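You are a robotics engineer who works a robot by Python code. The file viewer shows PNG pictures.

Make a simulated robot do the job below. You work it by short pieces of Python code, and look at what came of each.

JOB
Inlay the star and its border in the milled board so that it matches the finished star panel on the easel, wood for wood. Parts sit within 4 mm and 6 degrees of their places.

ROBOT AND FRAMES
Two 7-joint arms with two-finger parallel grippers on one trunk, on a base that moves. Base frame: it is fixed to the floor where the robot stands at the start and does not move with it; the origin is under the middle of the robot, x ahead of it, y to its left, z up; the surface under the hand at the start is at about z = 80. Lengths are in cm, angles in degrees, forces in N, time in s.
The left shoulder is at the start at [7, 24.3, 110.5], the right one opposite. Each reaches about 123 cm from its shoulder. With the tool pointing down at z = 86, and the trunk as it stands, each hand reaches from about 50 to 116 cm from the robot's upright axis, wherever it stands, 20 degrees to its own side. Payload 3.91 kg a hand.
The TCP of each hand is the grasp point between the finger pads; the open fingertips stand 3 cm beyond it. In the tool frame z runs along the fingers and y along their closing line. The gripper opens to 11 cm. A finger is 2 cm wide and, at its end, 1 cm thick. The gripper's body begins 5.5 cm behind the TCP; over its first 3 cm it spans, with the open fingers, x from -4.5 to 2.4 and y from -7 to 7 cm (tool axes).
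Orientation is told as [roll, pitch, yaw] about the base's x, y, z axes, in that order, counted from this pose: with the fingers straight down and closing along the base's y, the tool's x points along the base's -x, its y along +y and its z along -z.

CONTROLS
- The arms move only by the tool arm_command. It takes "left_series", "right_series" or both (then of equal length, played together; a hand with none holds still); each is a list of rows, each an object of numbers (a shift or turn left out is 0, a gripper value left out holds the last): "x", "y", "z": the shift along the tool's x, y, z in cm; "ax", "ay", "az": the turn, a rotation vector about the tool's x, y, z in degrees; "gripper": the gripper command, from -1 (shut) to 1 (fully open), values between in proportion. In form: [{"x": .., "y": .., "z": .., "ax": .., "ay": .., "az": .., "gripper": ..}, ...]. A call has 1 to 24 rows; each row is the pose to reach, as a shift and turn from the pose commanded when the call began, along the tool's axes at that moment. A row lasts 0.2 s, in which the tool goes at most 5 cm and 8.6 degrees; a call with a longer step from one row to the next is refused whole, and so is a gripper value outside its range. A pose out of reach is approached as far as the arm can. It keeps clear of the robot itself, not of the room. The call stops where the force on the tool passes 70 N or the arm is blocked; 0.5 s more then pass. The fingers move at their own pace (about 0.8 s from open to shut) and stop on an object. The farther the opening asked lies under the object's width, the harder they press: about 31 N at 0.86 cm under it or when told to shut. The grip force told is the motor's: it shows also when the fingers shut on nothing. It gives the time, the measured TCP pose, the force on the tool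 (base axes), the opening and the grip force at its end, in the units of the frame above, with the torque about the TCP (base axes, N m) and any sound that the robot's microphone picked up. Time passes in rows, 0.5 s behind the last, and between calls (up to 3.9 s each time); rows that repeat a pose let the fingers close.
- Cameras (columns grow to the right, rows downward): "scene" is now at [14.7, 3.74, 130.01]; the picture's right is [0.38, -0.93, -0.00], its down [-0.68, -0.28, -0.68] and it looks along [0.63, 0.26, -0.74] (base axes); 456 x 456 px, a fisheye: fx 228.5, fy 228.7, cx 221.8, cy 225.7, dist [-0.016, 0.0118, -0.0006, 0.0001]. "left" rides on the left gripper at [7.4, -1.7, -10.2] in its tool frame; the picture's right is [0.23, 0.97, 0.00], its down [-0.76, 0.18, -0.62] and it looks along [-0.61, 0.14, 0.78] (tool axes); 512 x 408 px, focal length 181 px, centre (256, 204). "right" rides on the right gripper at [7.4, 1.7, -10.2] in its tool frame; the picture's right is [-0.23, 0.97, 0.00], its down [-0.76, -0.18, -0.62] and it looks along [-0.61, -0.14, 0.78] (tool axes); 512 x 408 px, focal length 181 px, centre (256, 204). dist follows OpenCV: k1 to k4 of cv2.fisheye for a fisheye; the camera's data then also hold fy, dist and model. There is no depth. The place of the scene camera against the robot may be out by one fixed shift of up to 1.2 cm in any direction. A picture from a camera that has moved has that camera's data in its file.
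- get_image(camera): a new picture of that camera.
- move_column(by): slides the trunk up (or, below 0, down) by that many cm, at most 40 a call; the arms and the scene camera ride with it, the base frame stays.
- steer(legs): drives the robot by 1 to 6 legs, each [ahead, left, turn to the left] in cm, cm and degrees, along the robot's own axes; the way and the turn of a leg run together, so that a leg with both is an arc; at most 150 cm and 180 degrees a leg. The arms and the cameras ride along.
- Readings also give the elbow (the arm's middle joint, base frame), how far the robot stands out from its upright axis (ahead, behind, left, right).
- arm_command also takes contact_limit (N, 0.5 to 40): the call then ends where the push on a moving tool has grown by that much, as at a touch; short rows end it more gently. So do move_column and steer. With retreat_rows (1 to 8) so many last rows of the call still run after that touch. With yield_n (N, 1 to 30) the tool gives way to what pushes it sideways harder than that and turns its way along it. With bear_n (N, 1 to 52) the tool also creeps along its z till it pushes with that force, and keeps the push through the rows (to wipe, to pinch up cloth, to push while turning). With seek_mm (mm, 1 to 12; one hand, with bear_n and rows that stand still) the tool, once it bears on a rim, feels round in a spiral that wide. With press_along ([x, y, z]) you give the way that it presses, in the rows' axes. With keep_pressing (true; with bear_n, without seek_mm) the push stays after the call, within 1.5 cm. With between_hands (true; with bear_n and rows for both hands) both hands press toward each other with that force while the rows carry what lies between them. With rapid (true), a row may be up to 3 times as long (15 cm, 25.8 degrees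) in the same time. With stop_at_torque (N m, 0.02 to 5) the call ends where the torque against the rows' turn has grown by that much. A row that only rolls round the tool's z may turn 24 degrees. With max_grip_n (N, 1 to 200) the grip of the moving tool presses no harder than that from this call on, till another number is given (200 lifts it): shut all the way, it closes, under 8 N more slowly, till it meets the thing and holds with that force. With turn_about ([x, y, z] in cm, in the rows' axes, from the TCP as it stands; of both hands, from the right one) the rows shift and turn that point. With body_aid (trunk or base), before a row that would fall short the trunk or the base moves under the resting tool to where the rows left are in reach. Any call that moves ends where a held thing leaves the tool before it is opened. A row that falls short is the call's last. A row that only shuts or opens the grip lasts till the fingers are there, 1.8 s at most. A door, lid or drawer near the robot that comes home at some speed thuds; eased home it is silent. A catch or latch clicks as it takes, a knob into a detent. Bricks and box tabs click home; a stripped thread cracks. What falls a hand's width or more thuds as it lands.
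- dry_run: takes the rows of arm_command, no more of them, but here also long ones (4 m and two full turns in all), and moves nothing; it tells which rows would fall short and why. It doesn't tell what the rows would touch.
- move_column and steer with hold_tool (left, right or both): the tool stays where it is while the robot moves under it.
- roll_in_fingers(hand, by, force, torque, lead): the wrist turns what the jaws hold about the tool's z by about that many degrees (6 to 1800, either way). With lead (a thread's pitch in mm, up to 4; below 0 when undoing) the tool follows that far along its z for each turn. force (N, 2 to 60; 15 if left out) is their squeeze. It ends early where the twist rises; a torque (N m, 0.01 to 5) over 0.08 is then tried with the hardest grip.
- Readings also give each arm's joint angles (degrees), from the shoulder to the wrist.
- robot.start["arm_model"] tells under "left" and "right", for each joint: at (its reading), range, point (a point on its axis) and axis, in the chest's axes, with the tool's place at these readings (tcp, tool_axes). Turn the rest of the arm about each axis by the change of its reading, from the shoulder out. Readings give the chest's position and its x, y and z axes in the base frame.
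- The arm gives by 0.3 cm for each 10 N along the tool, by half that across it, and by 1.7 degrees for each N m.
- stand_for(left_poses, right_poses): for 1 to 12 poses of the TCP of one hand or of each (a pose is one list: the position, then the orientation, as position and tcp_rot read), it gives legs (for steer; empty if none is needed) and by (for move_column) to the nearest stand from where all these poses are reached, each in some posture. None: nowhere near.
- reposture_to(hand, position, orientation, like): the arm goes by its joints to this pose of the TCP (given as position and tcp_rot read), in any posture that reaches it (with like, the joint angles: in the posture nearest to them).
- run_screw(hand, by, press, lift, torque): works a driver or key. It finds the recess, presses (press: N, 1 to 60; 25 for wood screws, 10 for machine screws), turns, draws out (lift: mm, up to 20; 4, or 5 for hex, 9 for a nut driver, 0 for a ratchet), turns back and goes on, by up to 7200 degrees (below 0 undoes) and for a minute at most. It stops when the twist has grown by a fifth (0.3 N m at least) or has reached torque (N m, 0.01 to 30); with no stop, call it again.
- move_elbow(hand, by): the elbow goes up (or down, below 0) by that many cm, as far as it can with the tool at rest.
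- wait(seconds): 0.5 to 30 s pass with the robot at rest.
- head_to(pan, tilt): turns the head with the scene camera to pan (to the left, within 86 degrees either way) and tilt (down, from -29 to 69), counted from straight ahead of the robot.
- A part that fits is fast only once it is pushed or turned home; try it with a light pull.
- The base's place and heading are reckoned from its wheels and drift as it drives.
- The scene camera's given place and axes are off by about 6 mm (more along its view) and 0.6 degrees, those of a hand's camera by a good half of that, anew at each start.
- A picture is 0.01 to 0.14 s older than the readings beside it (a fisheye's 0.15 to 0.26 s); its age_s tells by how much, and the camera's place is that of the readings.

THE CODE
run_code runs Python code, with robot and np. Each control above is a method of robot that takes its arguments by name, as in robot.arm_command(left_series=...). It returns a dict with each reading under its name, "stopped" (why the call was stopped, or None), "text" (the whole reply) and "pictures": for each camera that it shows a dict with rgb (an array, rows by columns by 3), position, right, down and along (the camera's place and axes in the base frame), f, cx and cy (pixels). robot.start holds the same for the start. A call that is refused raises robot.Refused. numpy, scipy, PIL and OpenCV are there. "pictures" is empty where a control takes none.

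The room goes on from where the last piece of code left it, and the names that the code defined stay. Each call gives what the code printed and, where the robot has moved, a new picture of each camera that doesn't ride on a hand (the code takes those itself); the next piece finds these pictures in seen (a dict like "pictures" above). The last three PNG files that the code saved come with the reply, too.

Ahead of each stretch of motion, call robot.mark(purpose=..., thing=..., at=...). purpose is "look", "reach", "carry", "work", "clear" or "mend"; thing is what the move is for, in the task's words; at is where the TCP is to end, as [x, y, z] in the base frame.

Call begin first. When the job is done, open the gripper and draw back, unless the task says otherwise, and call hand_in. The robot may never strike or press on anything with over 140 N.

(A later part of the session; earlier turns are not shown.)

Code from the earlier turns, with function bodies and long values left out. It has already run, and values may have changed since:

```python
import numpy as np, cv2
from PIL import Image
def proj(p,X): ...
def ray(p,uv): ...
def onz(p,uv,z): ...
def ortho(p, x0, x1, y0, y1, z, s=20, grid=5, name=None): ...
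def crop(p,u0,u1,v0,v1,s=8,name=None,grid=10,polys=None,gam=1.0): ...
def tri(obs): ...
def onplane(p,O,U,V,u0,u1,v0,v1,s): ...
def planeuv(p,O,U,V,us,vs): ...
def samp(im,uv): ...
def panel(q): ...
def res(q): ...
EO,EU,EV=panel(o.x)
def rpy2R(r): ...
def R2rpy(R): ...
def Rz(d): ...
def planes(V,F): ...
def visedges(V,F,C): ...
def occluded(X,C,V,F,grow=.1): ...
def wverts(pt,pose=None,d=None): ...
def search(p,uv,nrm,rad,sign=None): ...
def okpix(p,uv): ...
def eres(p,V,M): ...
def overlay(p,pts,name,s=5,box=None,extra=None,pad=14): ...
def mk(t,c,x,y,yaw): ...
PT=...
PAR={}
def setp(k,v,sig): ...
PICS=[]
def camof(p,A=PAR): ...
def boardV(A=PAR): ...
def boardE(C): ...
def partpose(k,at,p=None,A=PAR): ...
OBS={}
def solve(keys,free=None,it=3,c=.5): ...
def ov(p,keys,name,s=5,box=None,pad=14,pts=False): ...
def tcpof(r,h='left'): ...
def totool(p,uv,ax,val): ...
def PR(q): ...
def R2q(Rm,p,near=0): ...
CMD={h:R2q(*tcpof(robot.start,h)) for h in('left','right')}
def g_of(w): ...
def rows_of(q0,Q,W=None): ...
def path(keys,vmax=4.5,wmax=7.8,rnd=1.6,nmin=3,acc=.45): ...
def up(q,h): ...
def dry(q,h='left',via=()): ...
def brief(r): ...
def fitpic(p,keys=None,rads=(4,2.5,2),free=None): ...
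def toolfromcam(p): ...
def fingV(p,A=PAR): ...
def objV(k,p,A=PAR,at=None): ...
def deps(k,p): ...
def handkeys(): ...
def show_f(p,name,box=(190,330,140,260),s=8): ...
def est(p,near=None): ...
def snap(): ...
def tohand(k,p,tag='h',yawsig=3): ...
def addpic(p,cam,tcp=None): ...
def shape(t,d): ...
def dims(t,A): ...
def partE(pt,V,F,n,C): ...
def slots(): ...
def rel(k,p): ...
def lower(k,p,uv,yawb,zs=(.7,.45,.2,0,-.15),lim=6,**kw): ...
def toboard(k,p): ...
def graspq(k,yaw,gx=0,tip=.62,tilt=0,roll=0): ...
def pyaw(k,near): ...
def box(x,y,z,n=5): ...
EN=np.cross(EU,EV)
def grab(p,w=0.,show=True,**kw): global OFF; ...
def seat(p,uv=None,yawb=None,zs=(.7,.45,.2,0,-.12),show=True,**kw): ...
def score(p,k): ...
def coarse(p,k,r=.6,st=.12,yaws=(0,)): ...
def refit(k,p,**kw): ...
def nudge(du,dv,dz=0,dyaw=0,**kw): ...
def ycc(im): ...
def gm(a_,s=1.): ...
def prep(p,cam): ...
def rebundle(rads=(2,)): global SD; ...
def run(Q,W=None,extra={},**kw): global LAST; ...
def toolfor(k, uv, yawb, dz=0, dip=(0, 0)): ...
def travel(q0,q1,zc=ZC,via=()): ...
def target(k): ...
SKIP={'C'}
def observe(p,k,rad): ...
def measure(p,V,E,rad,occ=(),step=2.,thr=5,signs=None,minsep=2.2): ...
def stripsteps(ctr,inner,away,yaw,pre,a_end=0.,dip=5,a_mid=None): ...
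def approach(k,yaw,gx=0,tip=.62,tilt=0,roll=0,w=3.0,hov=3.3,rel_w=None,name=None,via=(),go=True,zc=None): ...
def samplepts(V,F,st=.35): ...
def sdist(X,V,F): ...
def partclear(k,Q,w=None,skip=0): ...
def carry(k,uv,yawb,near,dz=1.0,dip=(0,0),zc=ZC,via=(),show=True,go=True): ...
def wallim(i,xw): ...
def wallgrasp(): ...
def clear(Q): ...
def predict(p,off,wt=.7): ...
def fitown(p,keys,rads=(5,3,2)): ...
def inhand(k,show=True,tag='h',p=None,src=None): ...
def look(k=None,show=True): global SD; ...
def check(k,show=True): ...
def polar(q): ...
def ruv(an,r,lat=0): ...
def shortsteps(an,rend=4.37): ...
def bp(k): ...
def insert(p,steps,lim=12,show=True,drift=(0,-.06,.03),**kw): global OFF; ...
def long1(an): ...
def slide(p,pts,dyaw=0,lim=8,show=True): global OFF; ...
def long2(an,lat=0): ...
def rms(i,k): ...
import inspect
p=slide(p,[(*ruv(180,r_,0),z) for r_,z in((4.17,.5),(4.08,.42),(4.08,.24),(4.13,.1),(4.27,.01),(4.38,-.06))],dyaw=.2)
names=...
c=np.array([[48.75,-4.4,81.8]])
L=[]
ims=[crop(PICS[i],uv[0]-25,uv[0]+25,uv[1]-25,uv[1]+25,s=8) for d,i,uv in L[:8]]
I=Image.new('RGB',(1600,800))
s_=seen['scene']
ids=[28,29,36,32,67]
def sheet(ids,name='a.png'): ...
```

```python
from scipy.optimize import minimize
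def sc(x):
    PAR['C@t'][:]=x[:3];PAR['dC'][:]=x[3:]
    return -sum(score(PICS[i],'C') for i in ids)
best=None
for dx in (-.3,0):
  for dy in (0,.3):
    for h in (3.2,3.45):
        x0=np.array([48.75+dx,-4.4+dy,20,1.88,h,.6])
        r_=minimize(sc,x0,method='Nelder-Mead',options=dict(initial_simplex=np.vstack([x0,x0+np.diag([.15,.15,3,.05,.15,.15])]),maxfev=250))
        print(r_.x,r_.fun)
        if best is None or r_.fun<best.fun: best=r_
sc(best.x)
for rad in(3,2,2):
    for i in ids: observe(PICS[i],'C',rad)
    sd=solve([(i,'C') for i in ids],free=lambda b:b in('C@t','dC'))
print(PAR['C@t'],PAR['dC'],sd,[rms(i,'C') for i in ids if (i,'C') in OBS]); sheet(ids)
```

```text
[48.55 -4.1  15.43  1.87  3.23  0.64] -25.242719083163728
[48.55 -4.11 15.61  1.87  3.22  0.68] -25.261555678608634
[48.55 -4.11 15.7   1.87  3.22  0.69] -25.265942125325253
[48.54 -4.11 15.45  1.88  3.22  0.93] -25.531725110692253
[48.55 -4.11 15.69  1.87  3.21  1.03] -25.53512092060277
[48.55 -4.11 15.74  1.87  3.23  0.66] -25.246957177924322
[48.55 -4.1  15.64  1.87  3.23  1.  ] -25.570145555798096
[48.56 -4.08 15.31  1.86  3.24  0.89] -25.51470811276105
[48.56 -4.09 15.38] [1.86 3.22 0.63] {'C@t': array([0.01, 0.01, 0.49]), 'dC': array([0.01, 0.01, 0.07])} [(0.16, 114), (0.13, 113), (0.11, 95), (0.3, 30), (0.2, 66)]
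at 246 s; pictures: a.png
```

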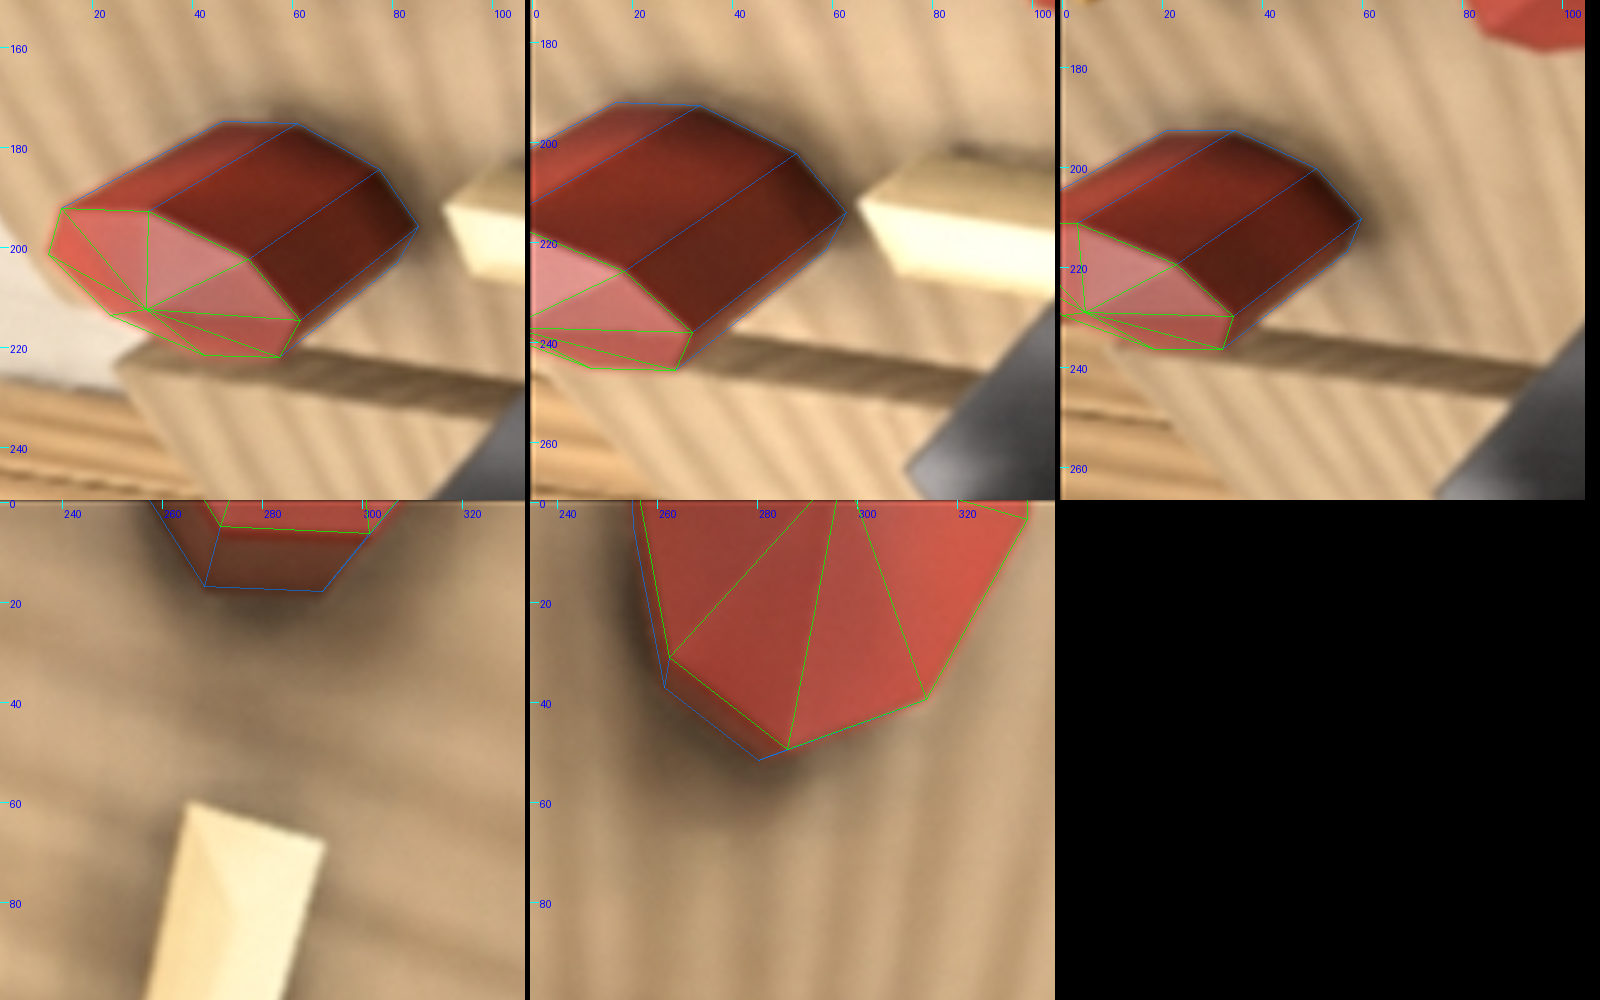

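```python
setp('C@t',PAR['C@t'].copy(),[1,1,8]); setp('dC',PAR['dC'].copy(),[.05,.1,.15])
OFF=np.array([-.05,.05,.1,0,-.25,.3])
if approach('C',15,gx=0,tip=2.38,rel_w=3.7,name='red centre piece',hov=2.6,w=5.0): p=target('C')
```

```text
rows 16 clear (23.62, 43.1) (42.52, 48.55) g [48.56 -4.09 85.36 15.38  0.    0.  ]
t 250.8 stop None pos [48.47, -4.15, 88.21] [-0.1, 0.0, 15.3] F [-0.5, 0.3, 0.6] T [0.03, 0.0, 0.03] w 5.04 0.0 
   j [68.1, 27.2, -86.2, 129.8, 70.4, -97.2, 116.0] elb [53.19, 45.45, 102.52]
pic 98 cam-cmd [-0.03  0.16  0.35  0.06 -0.3   0.27] read-cam [-0.11 -0.17  0.   -0.13 -0.04 -0.  ]
{'bL2': (0.31, 12), 'cS1': (0.56, 53), 'bS1': (0.76, 10), 'rB2': (0.79, 9), 'cR3': (0.3, 32), 'bR1': (0.14, 10), 'yR2': (0.96, 12), 'C': (0.13, 76)}
off [ 0.02  0.26  0.28 -0.18 -0.32  0.29] sd [0.03 0.03 0.05 0.07 0.06 0.05]
C@t [48.56 -4.09 15.34] [0.02 0.02 0.48]
coarse C [0. 0. 0.] 4.72
at 251 s; pictures: scene, a.png
```

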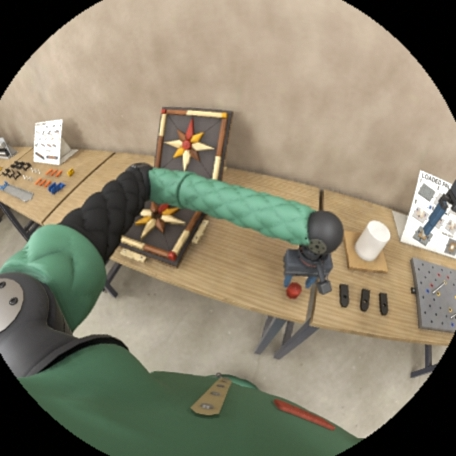

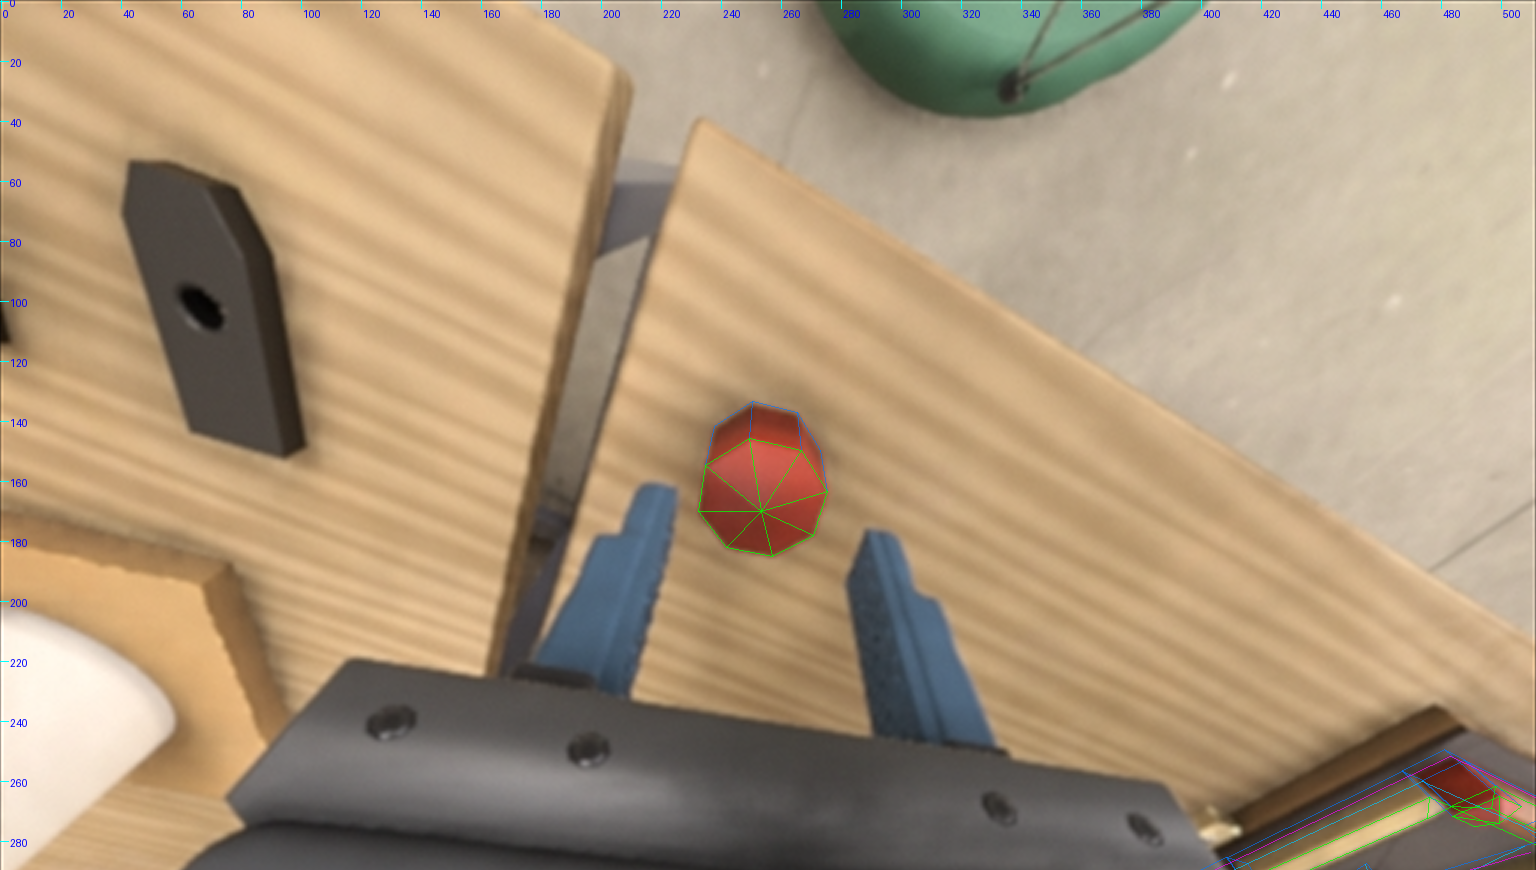

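```python
p=grab(p)
```

```text
corr [-0.06 -0.21 -2.78  0.15  0.07  0.01] clear (42.51, 48.54)
t 252.8 stop None pos [48.5, -4.38, 85.46] [0.2, 0.2, 15.4] F [0.4, -0.5, 0.2] T [-0.03, 0.02, -0.01] w 3.64 30.9 
   j [66.4, 27.0, -87.8, 128.3, 67.9, -96.0, 115.0] elb [52.68, 45.54, 101.08]
pic 99 cam-cmd [ 0.13  0.07  0.34 -0.19 -0.26  0.49] read-cam [-0.17 -0.11  0.04  0.06  0.08  0.05]
{'cS1': (0.42, 46), 'rB2': (0.11, 4), 'cR3': (0.11, 16)} off [ 0.08  0.2   0.29 -0.21 -0.26  0.48]
in hand from table pose [0.03 0.06 5.3 ] yaw off -0.027963459350232256
C@h [-0.02 -0.    5.31 -0.01  0.01 -0.07] [0.03 0.02 0.04 0.34 0.35 0.54] (0.12, 85)
at 253 s; pictures: scene, b.png
```

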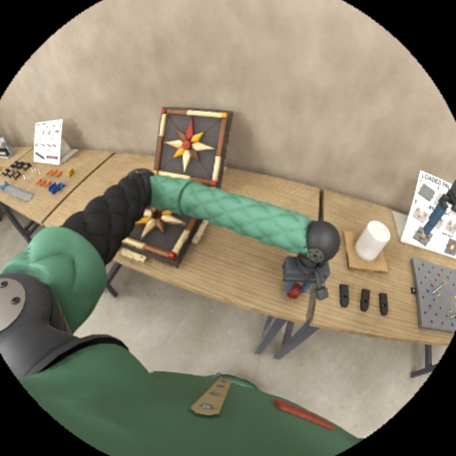

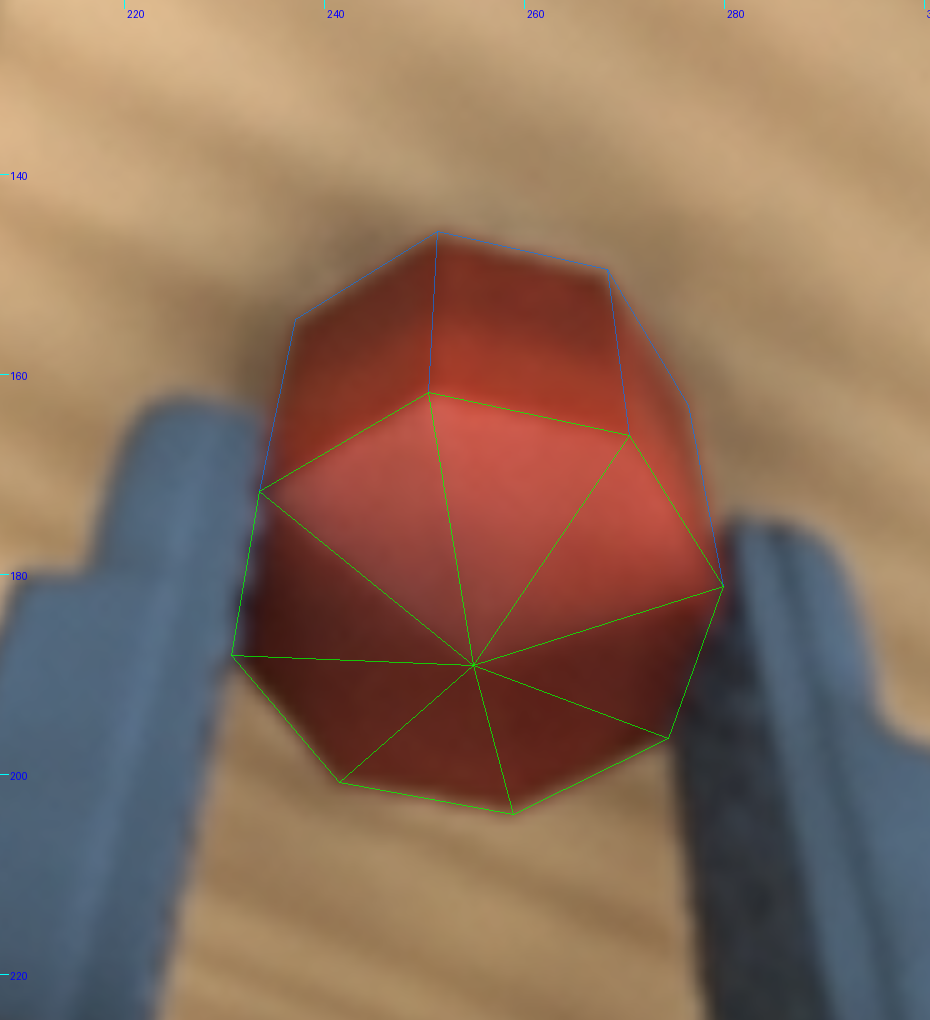

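```python
for k_ in PT:
    if PT[k_]['t'][0]=='R': print(k_,PAR[k_+'@b'],np.hypot(*PAR[k_+'@b'][:2]).round(2))
OFFB=np.array([.05,.12,0.1,0,-.25,.3]); p=carry('C',(-.02,0),0,near=2,dz=2.5,zc=91.2)
```

```text
cR1 [-0.05  4.35 90.11] 4.35
cR2 [ -0.01  -4.36 -89.73] 4.36
cR3 [ -4.73  -0.02 179.36] 4.73
rR [ 4.25 -0.02 -0.07] 4.25
bR1 [  -3.12   -3.09 -134.93] 4.39
bR2 [ 3.09  3.1  45.07] 4.38
yR1 [  3.09  -3.1  -45.13] 4.38
yR2 [ -3.1    3.07 134.88] 4.37
rows 16 clear (19.78, 36.8) (18.53, 36.7) {'cR1': 0.68, 'cR2': 0.69, 'rR': 0.61, 'bR1': 0.7, 'bR2': 0.72, 'yR1': 0.72, 'yR2': 0.69, 'easel': 17.8} q [59.44 47.82 89.18  2.25  0.09  0.16]
t 257.0 stop None pos [59.29, 47.7, 89.24] [0.1, -0.1, 2.3] F [-0.8, -0.3, 0.6] T [-0.01, -0.03, 0.02] w 3.64 31.2 
   j [65.5, 80.3, -78.0, 120.7, 79.9, -81.4, 43.1] elb [19.1, 77.07, 116.44]
pic 100 cam-cmd [-0.01  0.15  0.03  0.16 -0.18  0.09] read-cam [-0.09 -0.15  0.13 -0.11 -0.06 -0.05]
{'bL1': (0.14, 131), 'bL2': (0.11, 218), 'cL2': (0.2, 33), 'cS1': (0.15, 105), 'cS2': (0.25, 54), 'yB1': (0.17, 6), 'cR1': (0.41, 76), 'cR2': (0.38, 121), 'cR3': (0.14, 144), 'rR': (0.05, 42), 'bR1': (0.13, 102), 'bR2': (0.11, 5), 'yR1': (0.24, 5), 'yR2': (0.37, 93), 'C': (0.13, 78)}
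off [ 0.03  0.14 -0.05  0.16 -0.19  0.15] sd [0.02 0.02 0.01 0.04 0.03 0.03]
C@h [-0.02 -0.01  5.3  -0.03  0.07 -0.08] [0.03 0.02 0.04 0.33 0.33 0.5 ]
rel [-0.03  0.03  2.36  0.18  0.08 -0.08] target [-0.02  0.  ] 0
at 257 s; pictures: scene, a.png
```

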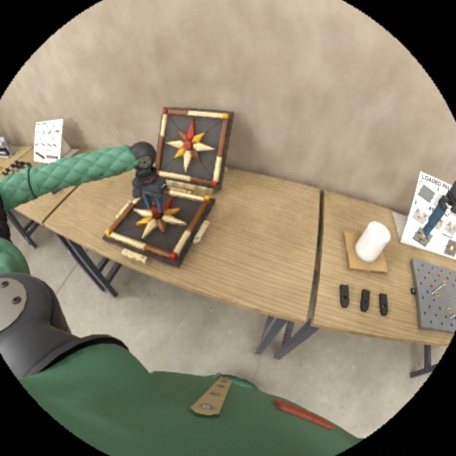

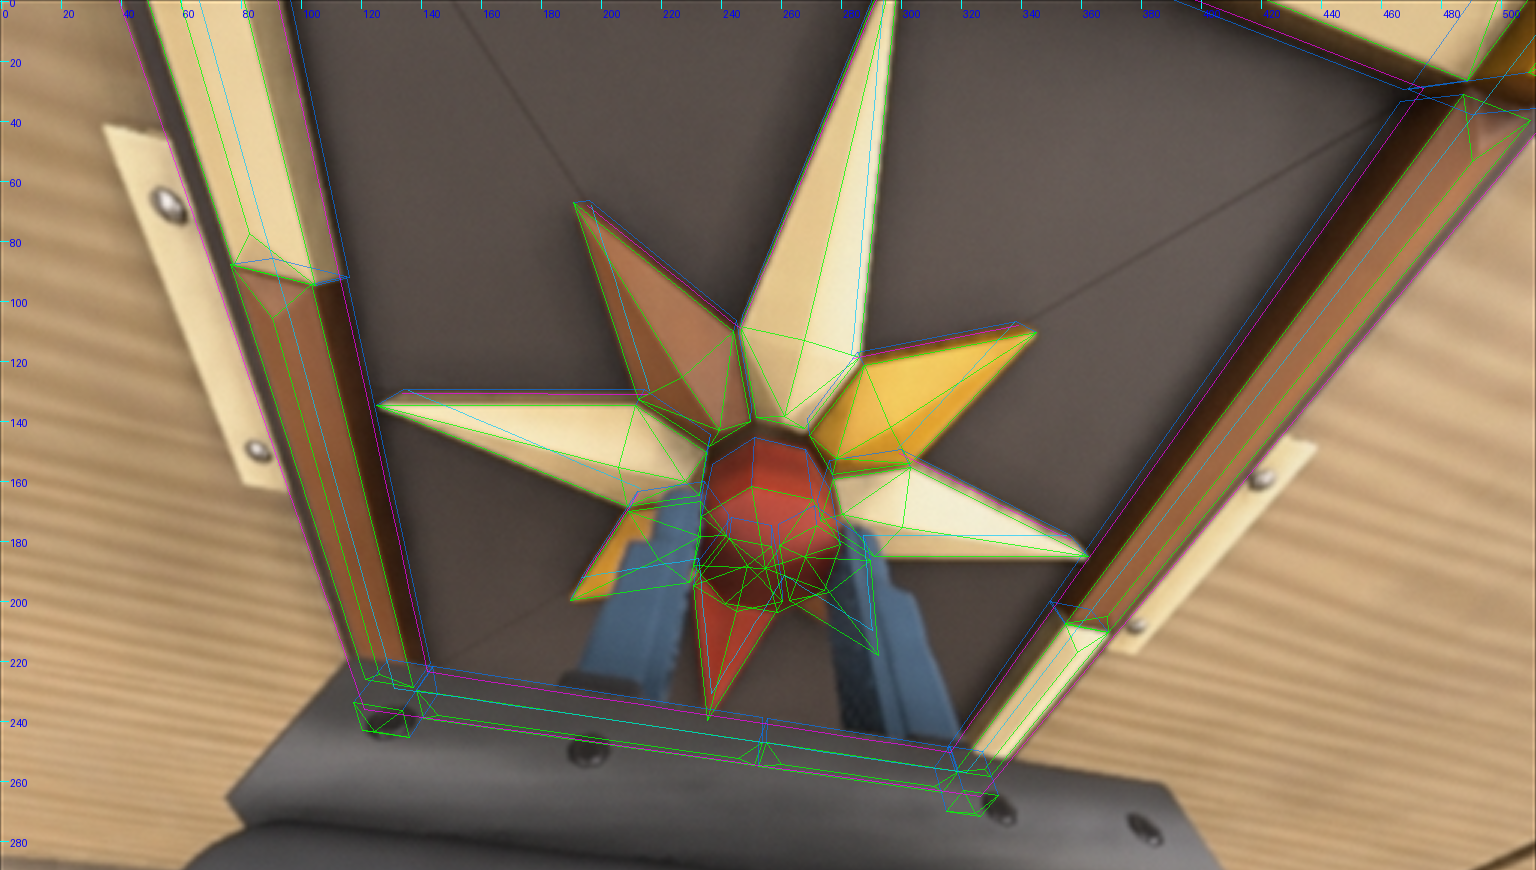

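```python
for k_ in PT:
    if PT[k_]['t'][0]=='R': print(k_,PAR[k_+'@b'],np.hypot(*PAR[k_+'@b'][:2]).round(2))
ok=all(4.15<np.hypot(*PAR[k_+'@b'][:2])<4.5 for k_ in PT if PT[k_]['t'][0]=='R')
print(ok)
if ok: p=insert(p,[(-.03,0,z,0,0,0) for z in (1.9,1.45,1.0,.55,.2,.0,-.06)],lim=5,drift=(0,-.03,.05))
```

```text
cR1 [-0.04  4.35 90.11] 4.35
cR2 [ -0.01  -4.36 -89.74] 4.36
cR3 [ -4.48  -0.04 179.95] 4.48
rR [ 4.4  -0.05  0.08] 4.4
bR1 [  -3.12   -3.09 -134.94] 4.39
bR2 [ 3.09  3.1  45.07] 4.38
yR1 [  3.09  -3.1  -45.13] 4.38
yR2 [ -3.1    3.07 134.89] 4.37
True
first row [ 0.01  0.01 -0.51 -0.18 -0.08  0.08]
t 258.7 stop None pos [59.39, 47.55, 86.72] [0.2, 0.1, 1.9] F [-0.9, 0.0, 0.9] T [0.0, 0.03, 0.0] w 3.64 30.9 
   j [68.2, 79.8, -83.3, 120.0, 79.0, -79.1, 42.9] elb [19.38, 77.07, 116.34]
pic 101 cam-cmd [-0.   -0.11 -0.02 -0.22 -0.21  0.2 ] read-cam [-0.01 -0.05  0.13  0.05  0.14 -0.03]
rms (0.22, 58) None off [ 0.01  0.01  0.04 -0.15 -0.19  0.19] REL [-0.06 -0.1  -0.03 -0.31 -0.    0.04] {'r': -0.062, 'lat': -0.098, 'dyaw': -0.31}
at 259 s; pictures: scene, c.png
```

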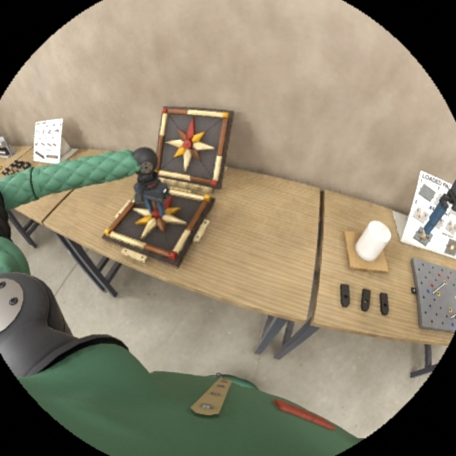

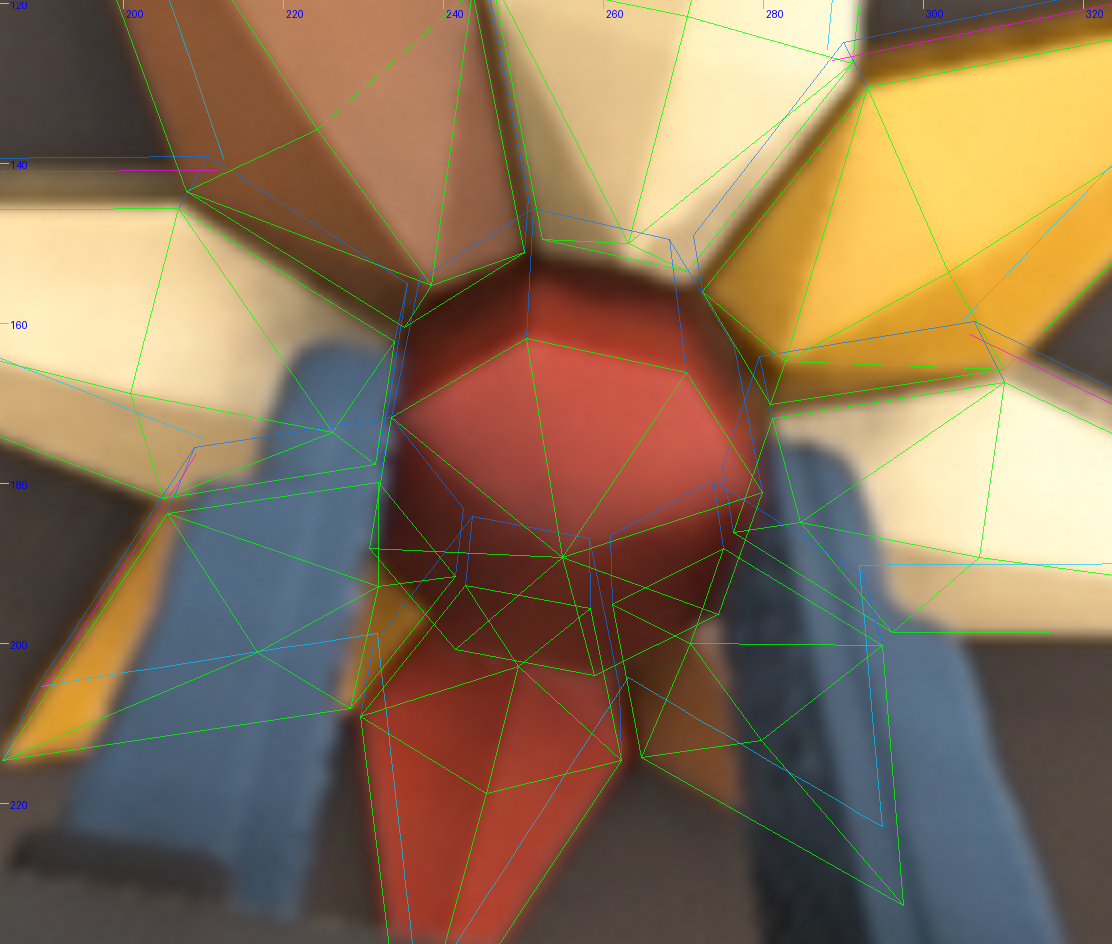

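```python
for i in (98,99): OBS.pop((i,'cR3'),None)
setp('cR3@b',[-4.33,0,179.8],[.3,.3,3])
for rad in (3,2,1.5):
    for i in (100,101): observe(PICS[i],'cR3',rad)
    sd=solve([(i,'cR3') for i in (100,101)],free=lambda b:b=='cR3@b')
    print(PAR['cR3@b'],sd,rms(100,'cR3'),rms(101,'cR3'))
ov(PICS[100],['cR3'],'a.png',s=7,box=(200,340,0,165),pts=True)
crop(PICS[100],200,340,0,165,s=7,name='b.png')
ov(PICS[101],['cR3'],'c.png',s=7,box=(200,340,0,165),pts=True)
```

```text
[ -4.39  -0.01 179.98] {'cR3@b': array([0.02, 0.01, 0.1 ])} (0.25, 151) (0.29, 152)
[ -4.39  -0.01 179.98] {'cR3@b': array([0.02, 0.01, 0.1 ])} (0.24, 148) (0.28, 151)
[ -4.39  -0.01 179.98] {'cR3@b': array([0.02, 0.01, 0.1 ])} (0.24, 148) (0.28, 151)
at 259 s; pictures: a.png, b.png, c.png
```

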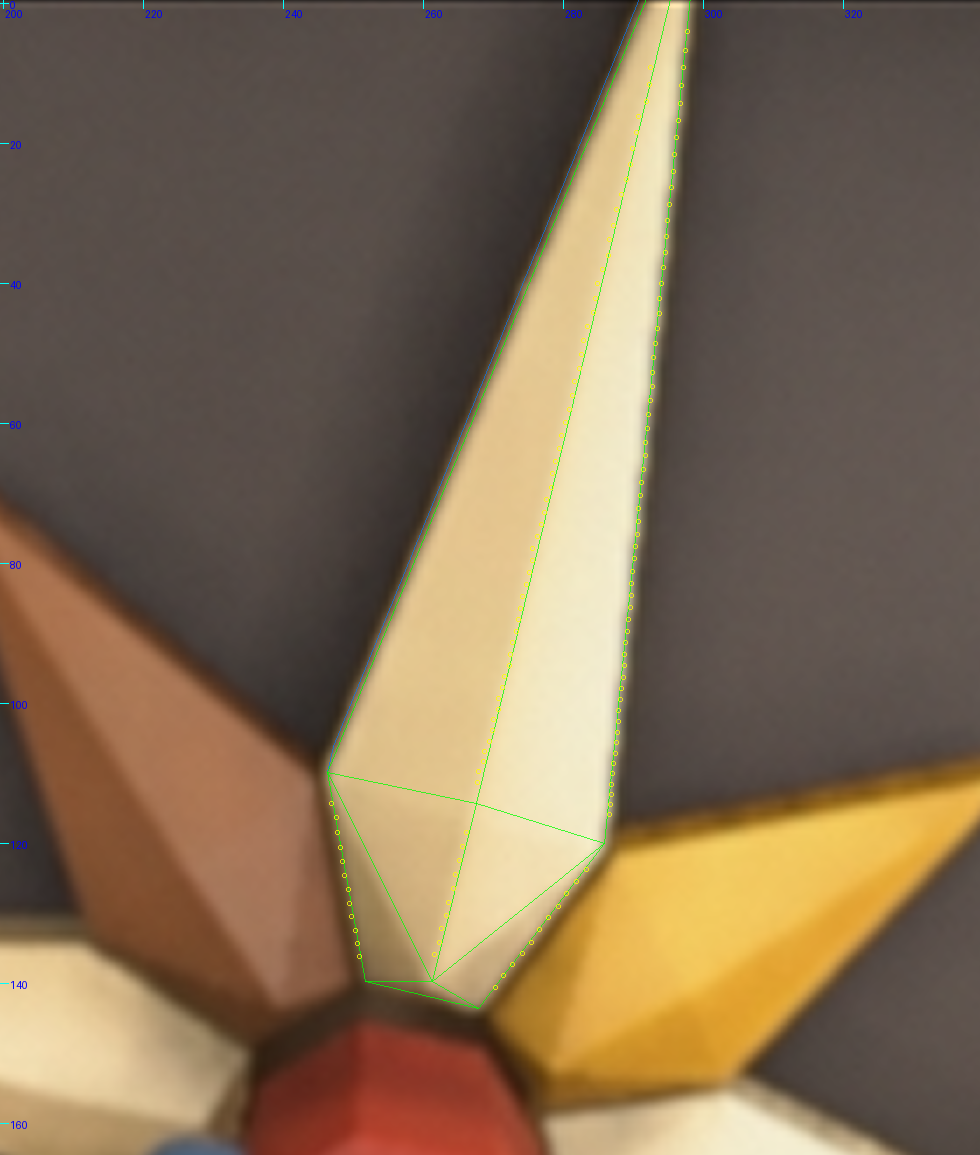

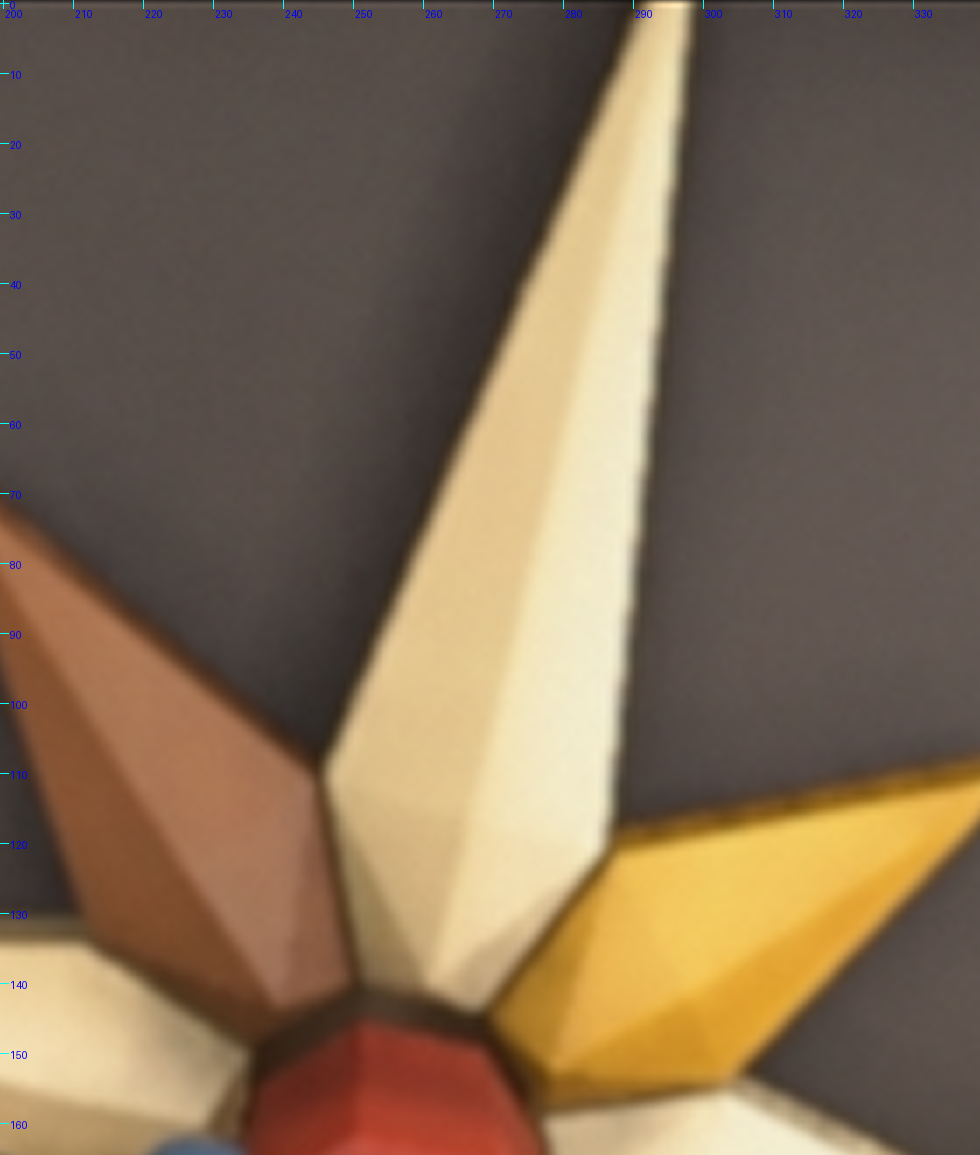

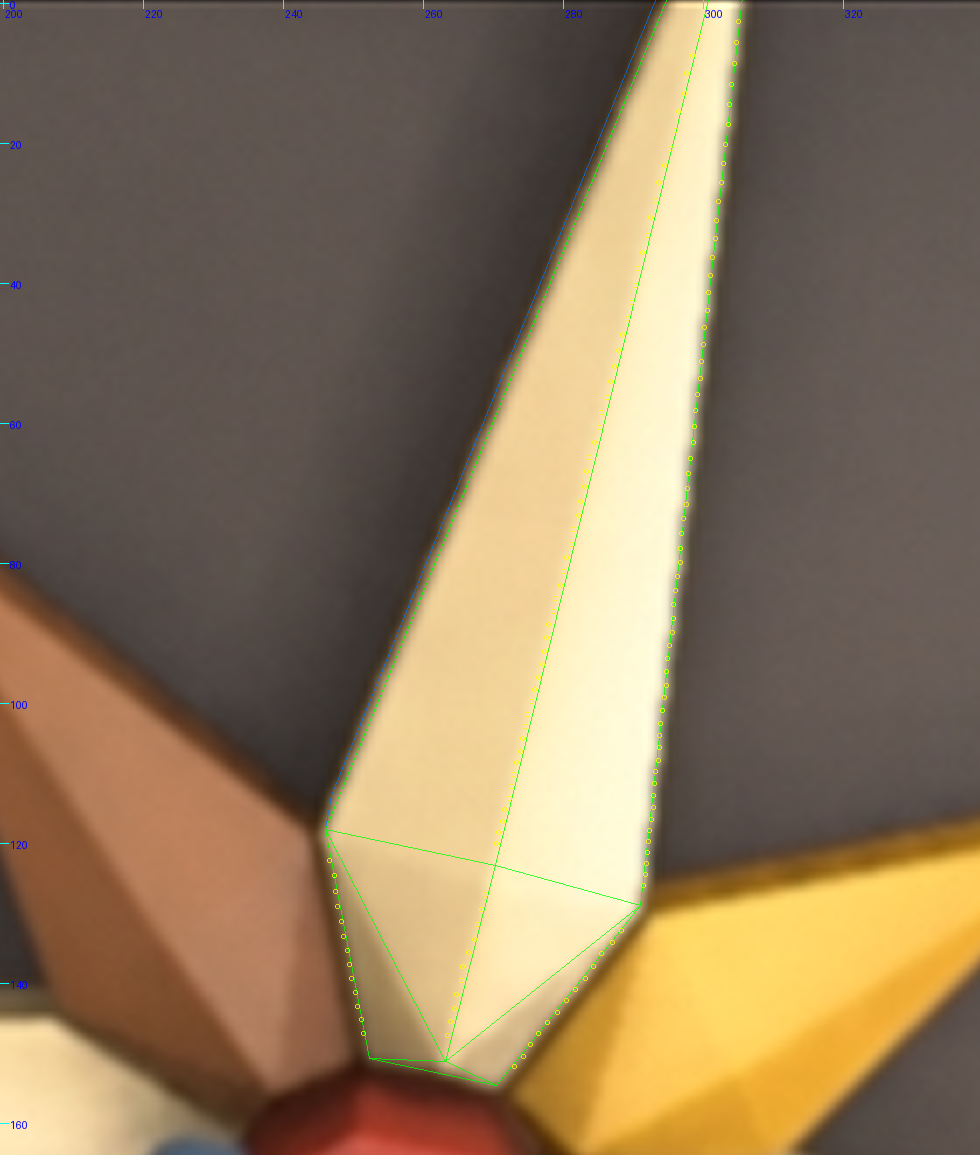

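```python
toboard('C',p)
q0=CMD['left'].copy(); q1=np.array([54.5,49,111,2.3,0,0])
Q=list(path([q0,up(q0,5),q1],rnd=2.))
W=[4.8 if q[2]<q0[2]+2.5 else 11. for q in Q]
Q=[q0]+Q;W=[4.8]+W
print(len(Q),clear(Q),np.round(np.array(Q)[:,:3],1).tolist())
d=robot.dry_run(left_series=rows_of(q0,Q))['text'];print(d)
if d=='every row is in reach':
    robot.mark(purpose='clear',thing='red centre piece',at=q1[:3].tolist())
    run(Q,W)
    p=snap(); crop(p,130,400,10,240,s=5,name='a.png',grid=20)
```

```text
9 (18.56, 36.77) [[59.4, 47.7, 86.6], [59.4, 47.7, 88.1], [59.2, 47.8, 91.6], [58.4, 48.0, 95.7], [57.3, 48.3, 99.8], [56.3, 48.5, 103.9], [55.3, 48.8, 107.8], [54.7, 48.9, 110.1], [54.5, 49.0, 111.0]]
every row is in reach
t 261.6 stop None pos [54.72, 49.15, 111.1] [-0.2, 0.4, 2.4] F [-0.5, -1.0, -0.2] T [0.03, 0.0, -0.03] w 11.02 0.0 
   j [79.4, 86.2, -67.3, 125.9, 96.8, -100.1, 42.6] elb [14.15, 77.75, 121.19]
pic 102 cam-cmd [ 0.31  0.29  0.08  0.09 -0.29  0.35] read-cam [-0.09 -0.14  0.02  0.01  0.07  0.05]
at 262 s; pictures: scene, a.png
```

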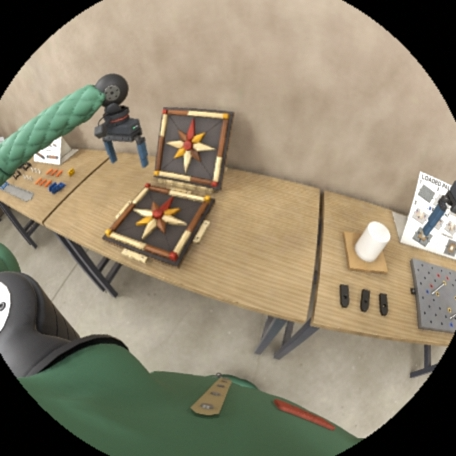

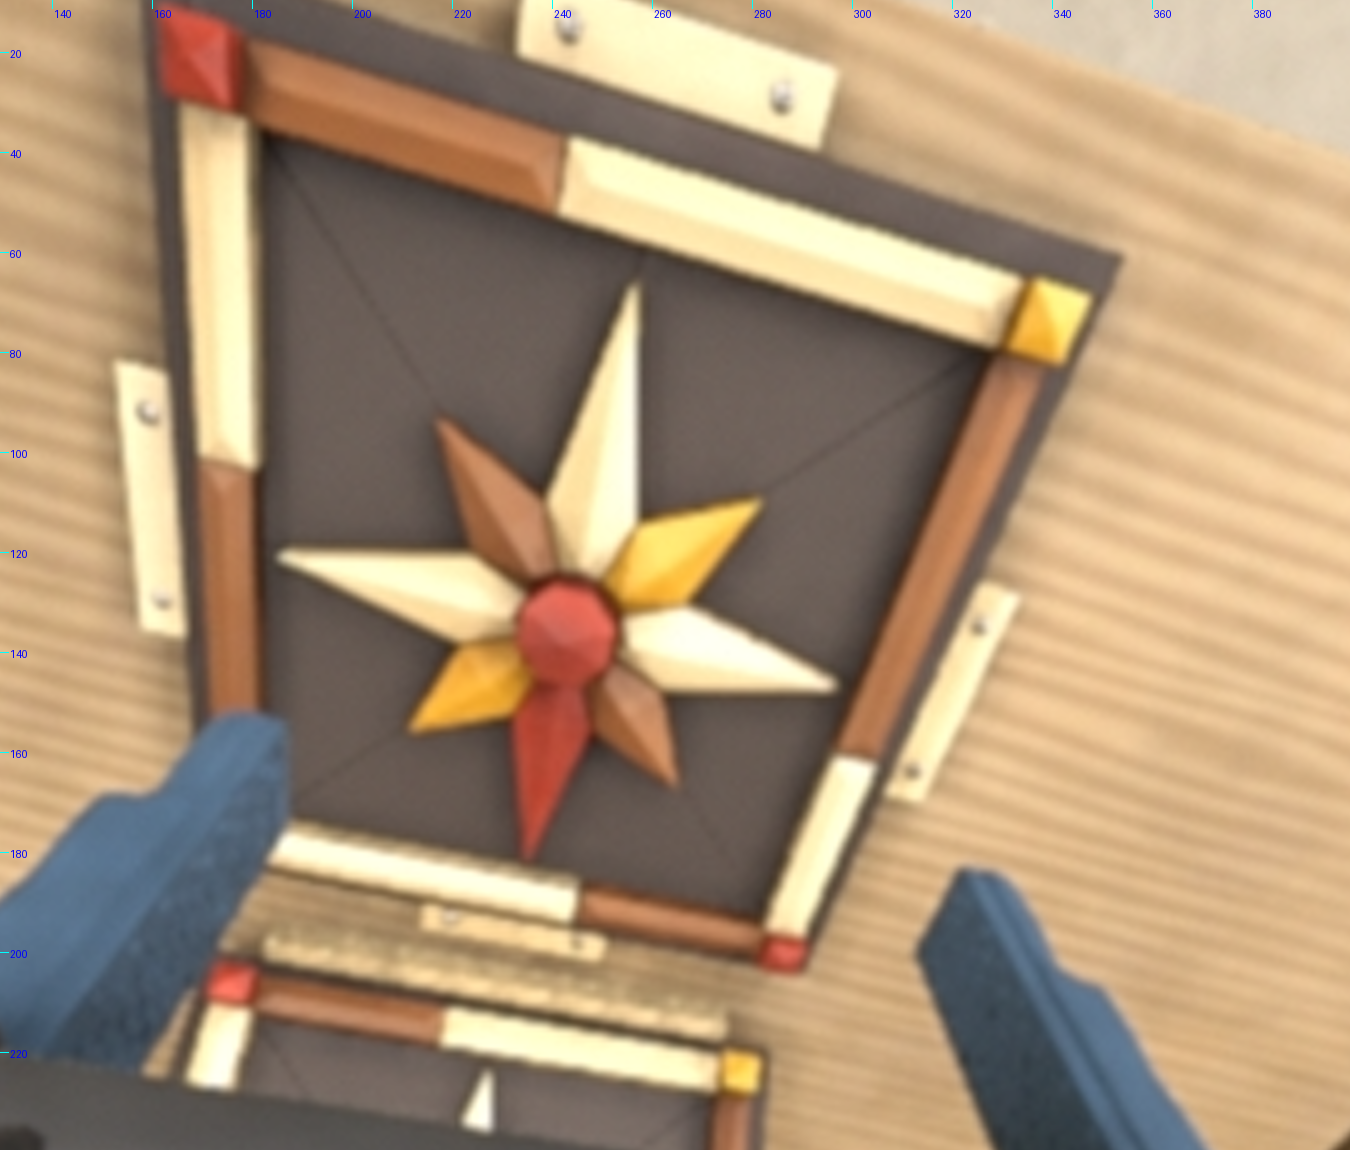

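```python
keys=list(PT)+['board']; predict(p,OFF,.4); fitown(p,keys,rads=(5,3,2))
print({k_:rms(p['id'],k_) for k_ in keys if (p['id'],k_) in OBS})
for k_ in PT: print(k_,PT[k_]['t'],PT[k_]['c'],PT[k_]['at'],PAR[k_+'@b'])
ov(p,keys,'a.png',s=5,box=(140,370,0,215))
S=robot.get_image(camera='scene'); S=S.get('pictures',{}).get('scene',S) if isinstance(S,dict) else S
crop(seen['scene'],95,245,95,275,s=7,name='b.png',grid=0)
print(EO,EU,EV,EN)
```

```text
{'bL1': (0.13, 37), 'bL2': (0.08, 66), 'cL1': (0.69, 27), 'cL2': (0.38, 126), 'cS1': (0.43, 76), 'cS2': (0.5, 26), 'bS1': (0.2, 84), 'bS2': (0.22, 16), 'rB2': (0.23, 18), 'yB1': (0.18, 9), 'cR1': (0.59, 15), 'cR2': (0.32, 22), 'cR3': (0.48, 51), 'rR': (0.2, 15), 'bR1': (0.07, 19), 'bR2': (0.18, 14), 'yR1': (0.42, 14), 'yR2': (0.47, 15), 'C': (0.13, 6), 'board': (0.18, 152)}
bL1 SL brown b [   4.85  -13.8  -180.05]
bL2 SL brown b [ -4.84  13.74 179.91]
cL1 SL cream b [ 13.77  -4.98 -90.02]
cL2 SL cream b [-13.76   4.91 -90.11]
cS1 SS cream b [  -7.87  -13.71 -180.01]
cS2 SS cream b [  7.92  13.73 180.  ]
bS1 SS brown b [-13.77  -7.89 -90.14]
bS2 SS brown b [ 13.79   7.96 -90.  ]
rB1 B red b [13.76 13.78  0.28]
rB2 B red b [-13.83 -13.77  89.77]
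yB1 B yellow b [-13.75  13.73  -0.37]
yB2 B yellow b [ 13.76 -13.74  -1.33]
cR1 RL cream b [-0.04  4.35 90.11]
cR2 RL cream b [ -0.01  -4.36 -89.74]
cR3 RL cream b [ -4.39  -0.01 179.98]
rR RL red b [ 4.4  -0.05  0.08]
bR1 RS brown b [  -3.12   -3.09 -134.94]
bR2 RS brown b [ 3.09  3.1  45.07]
yR1 RS yellow b [  3.09  -3.1  -45.13]
yR2 RS yellow b [ -3.1    3.07 134.89]
C C red b [-0.06 -0.1  -0.31]
[89.84 49.32 96.38] [ 0.04 -1.    0.  ] [0.49 0.02 0.87] [-0.87 -0.03  0.49]
at 262 s; pictures: a.png, b.png
```

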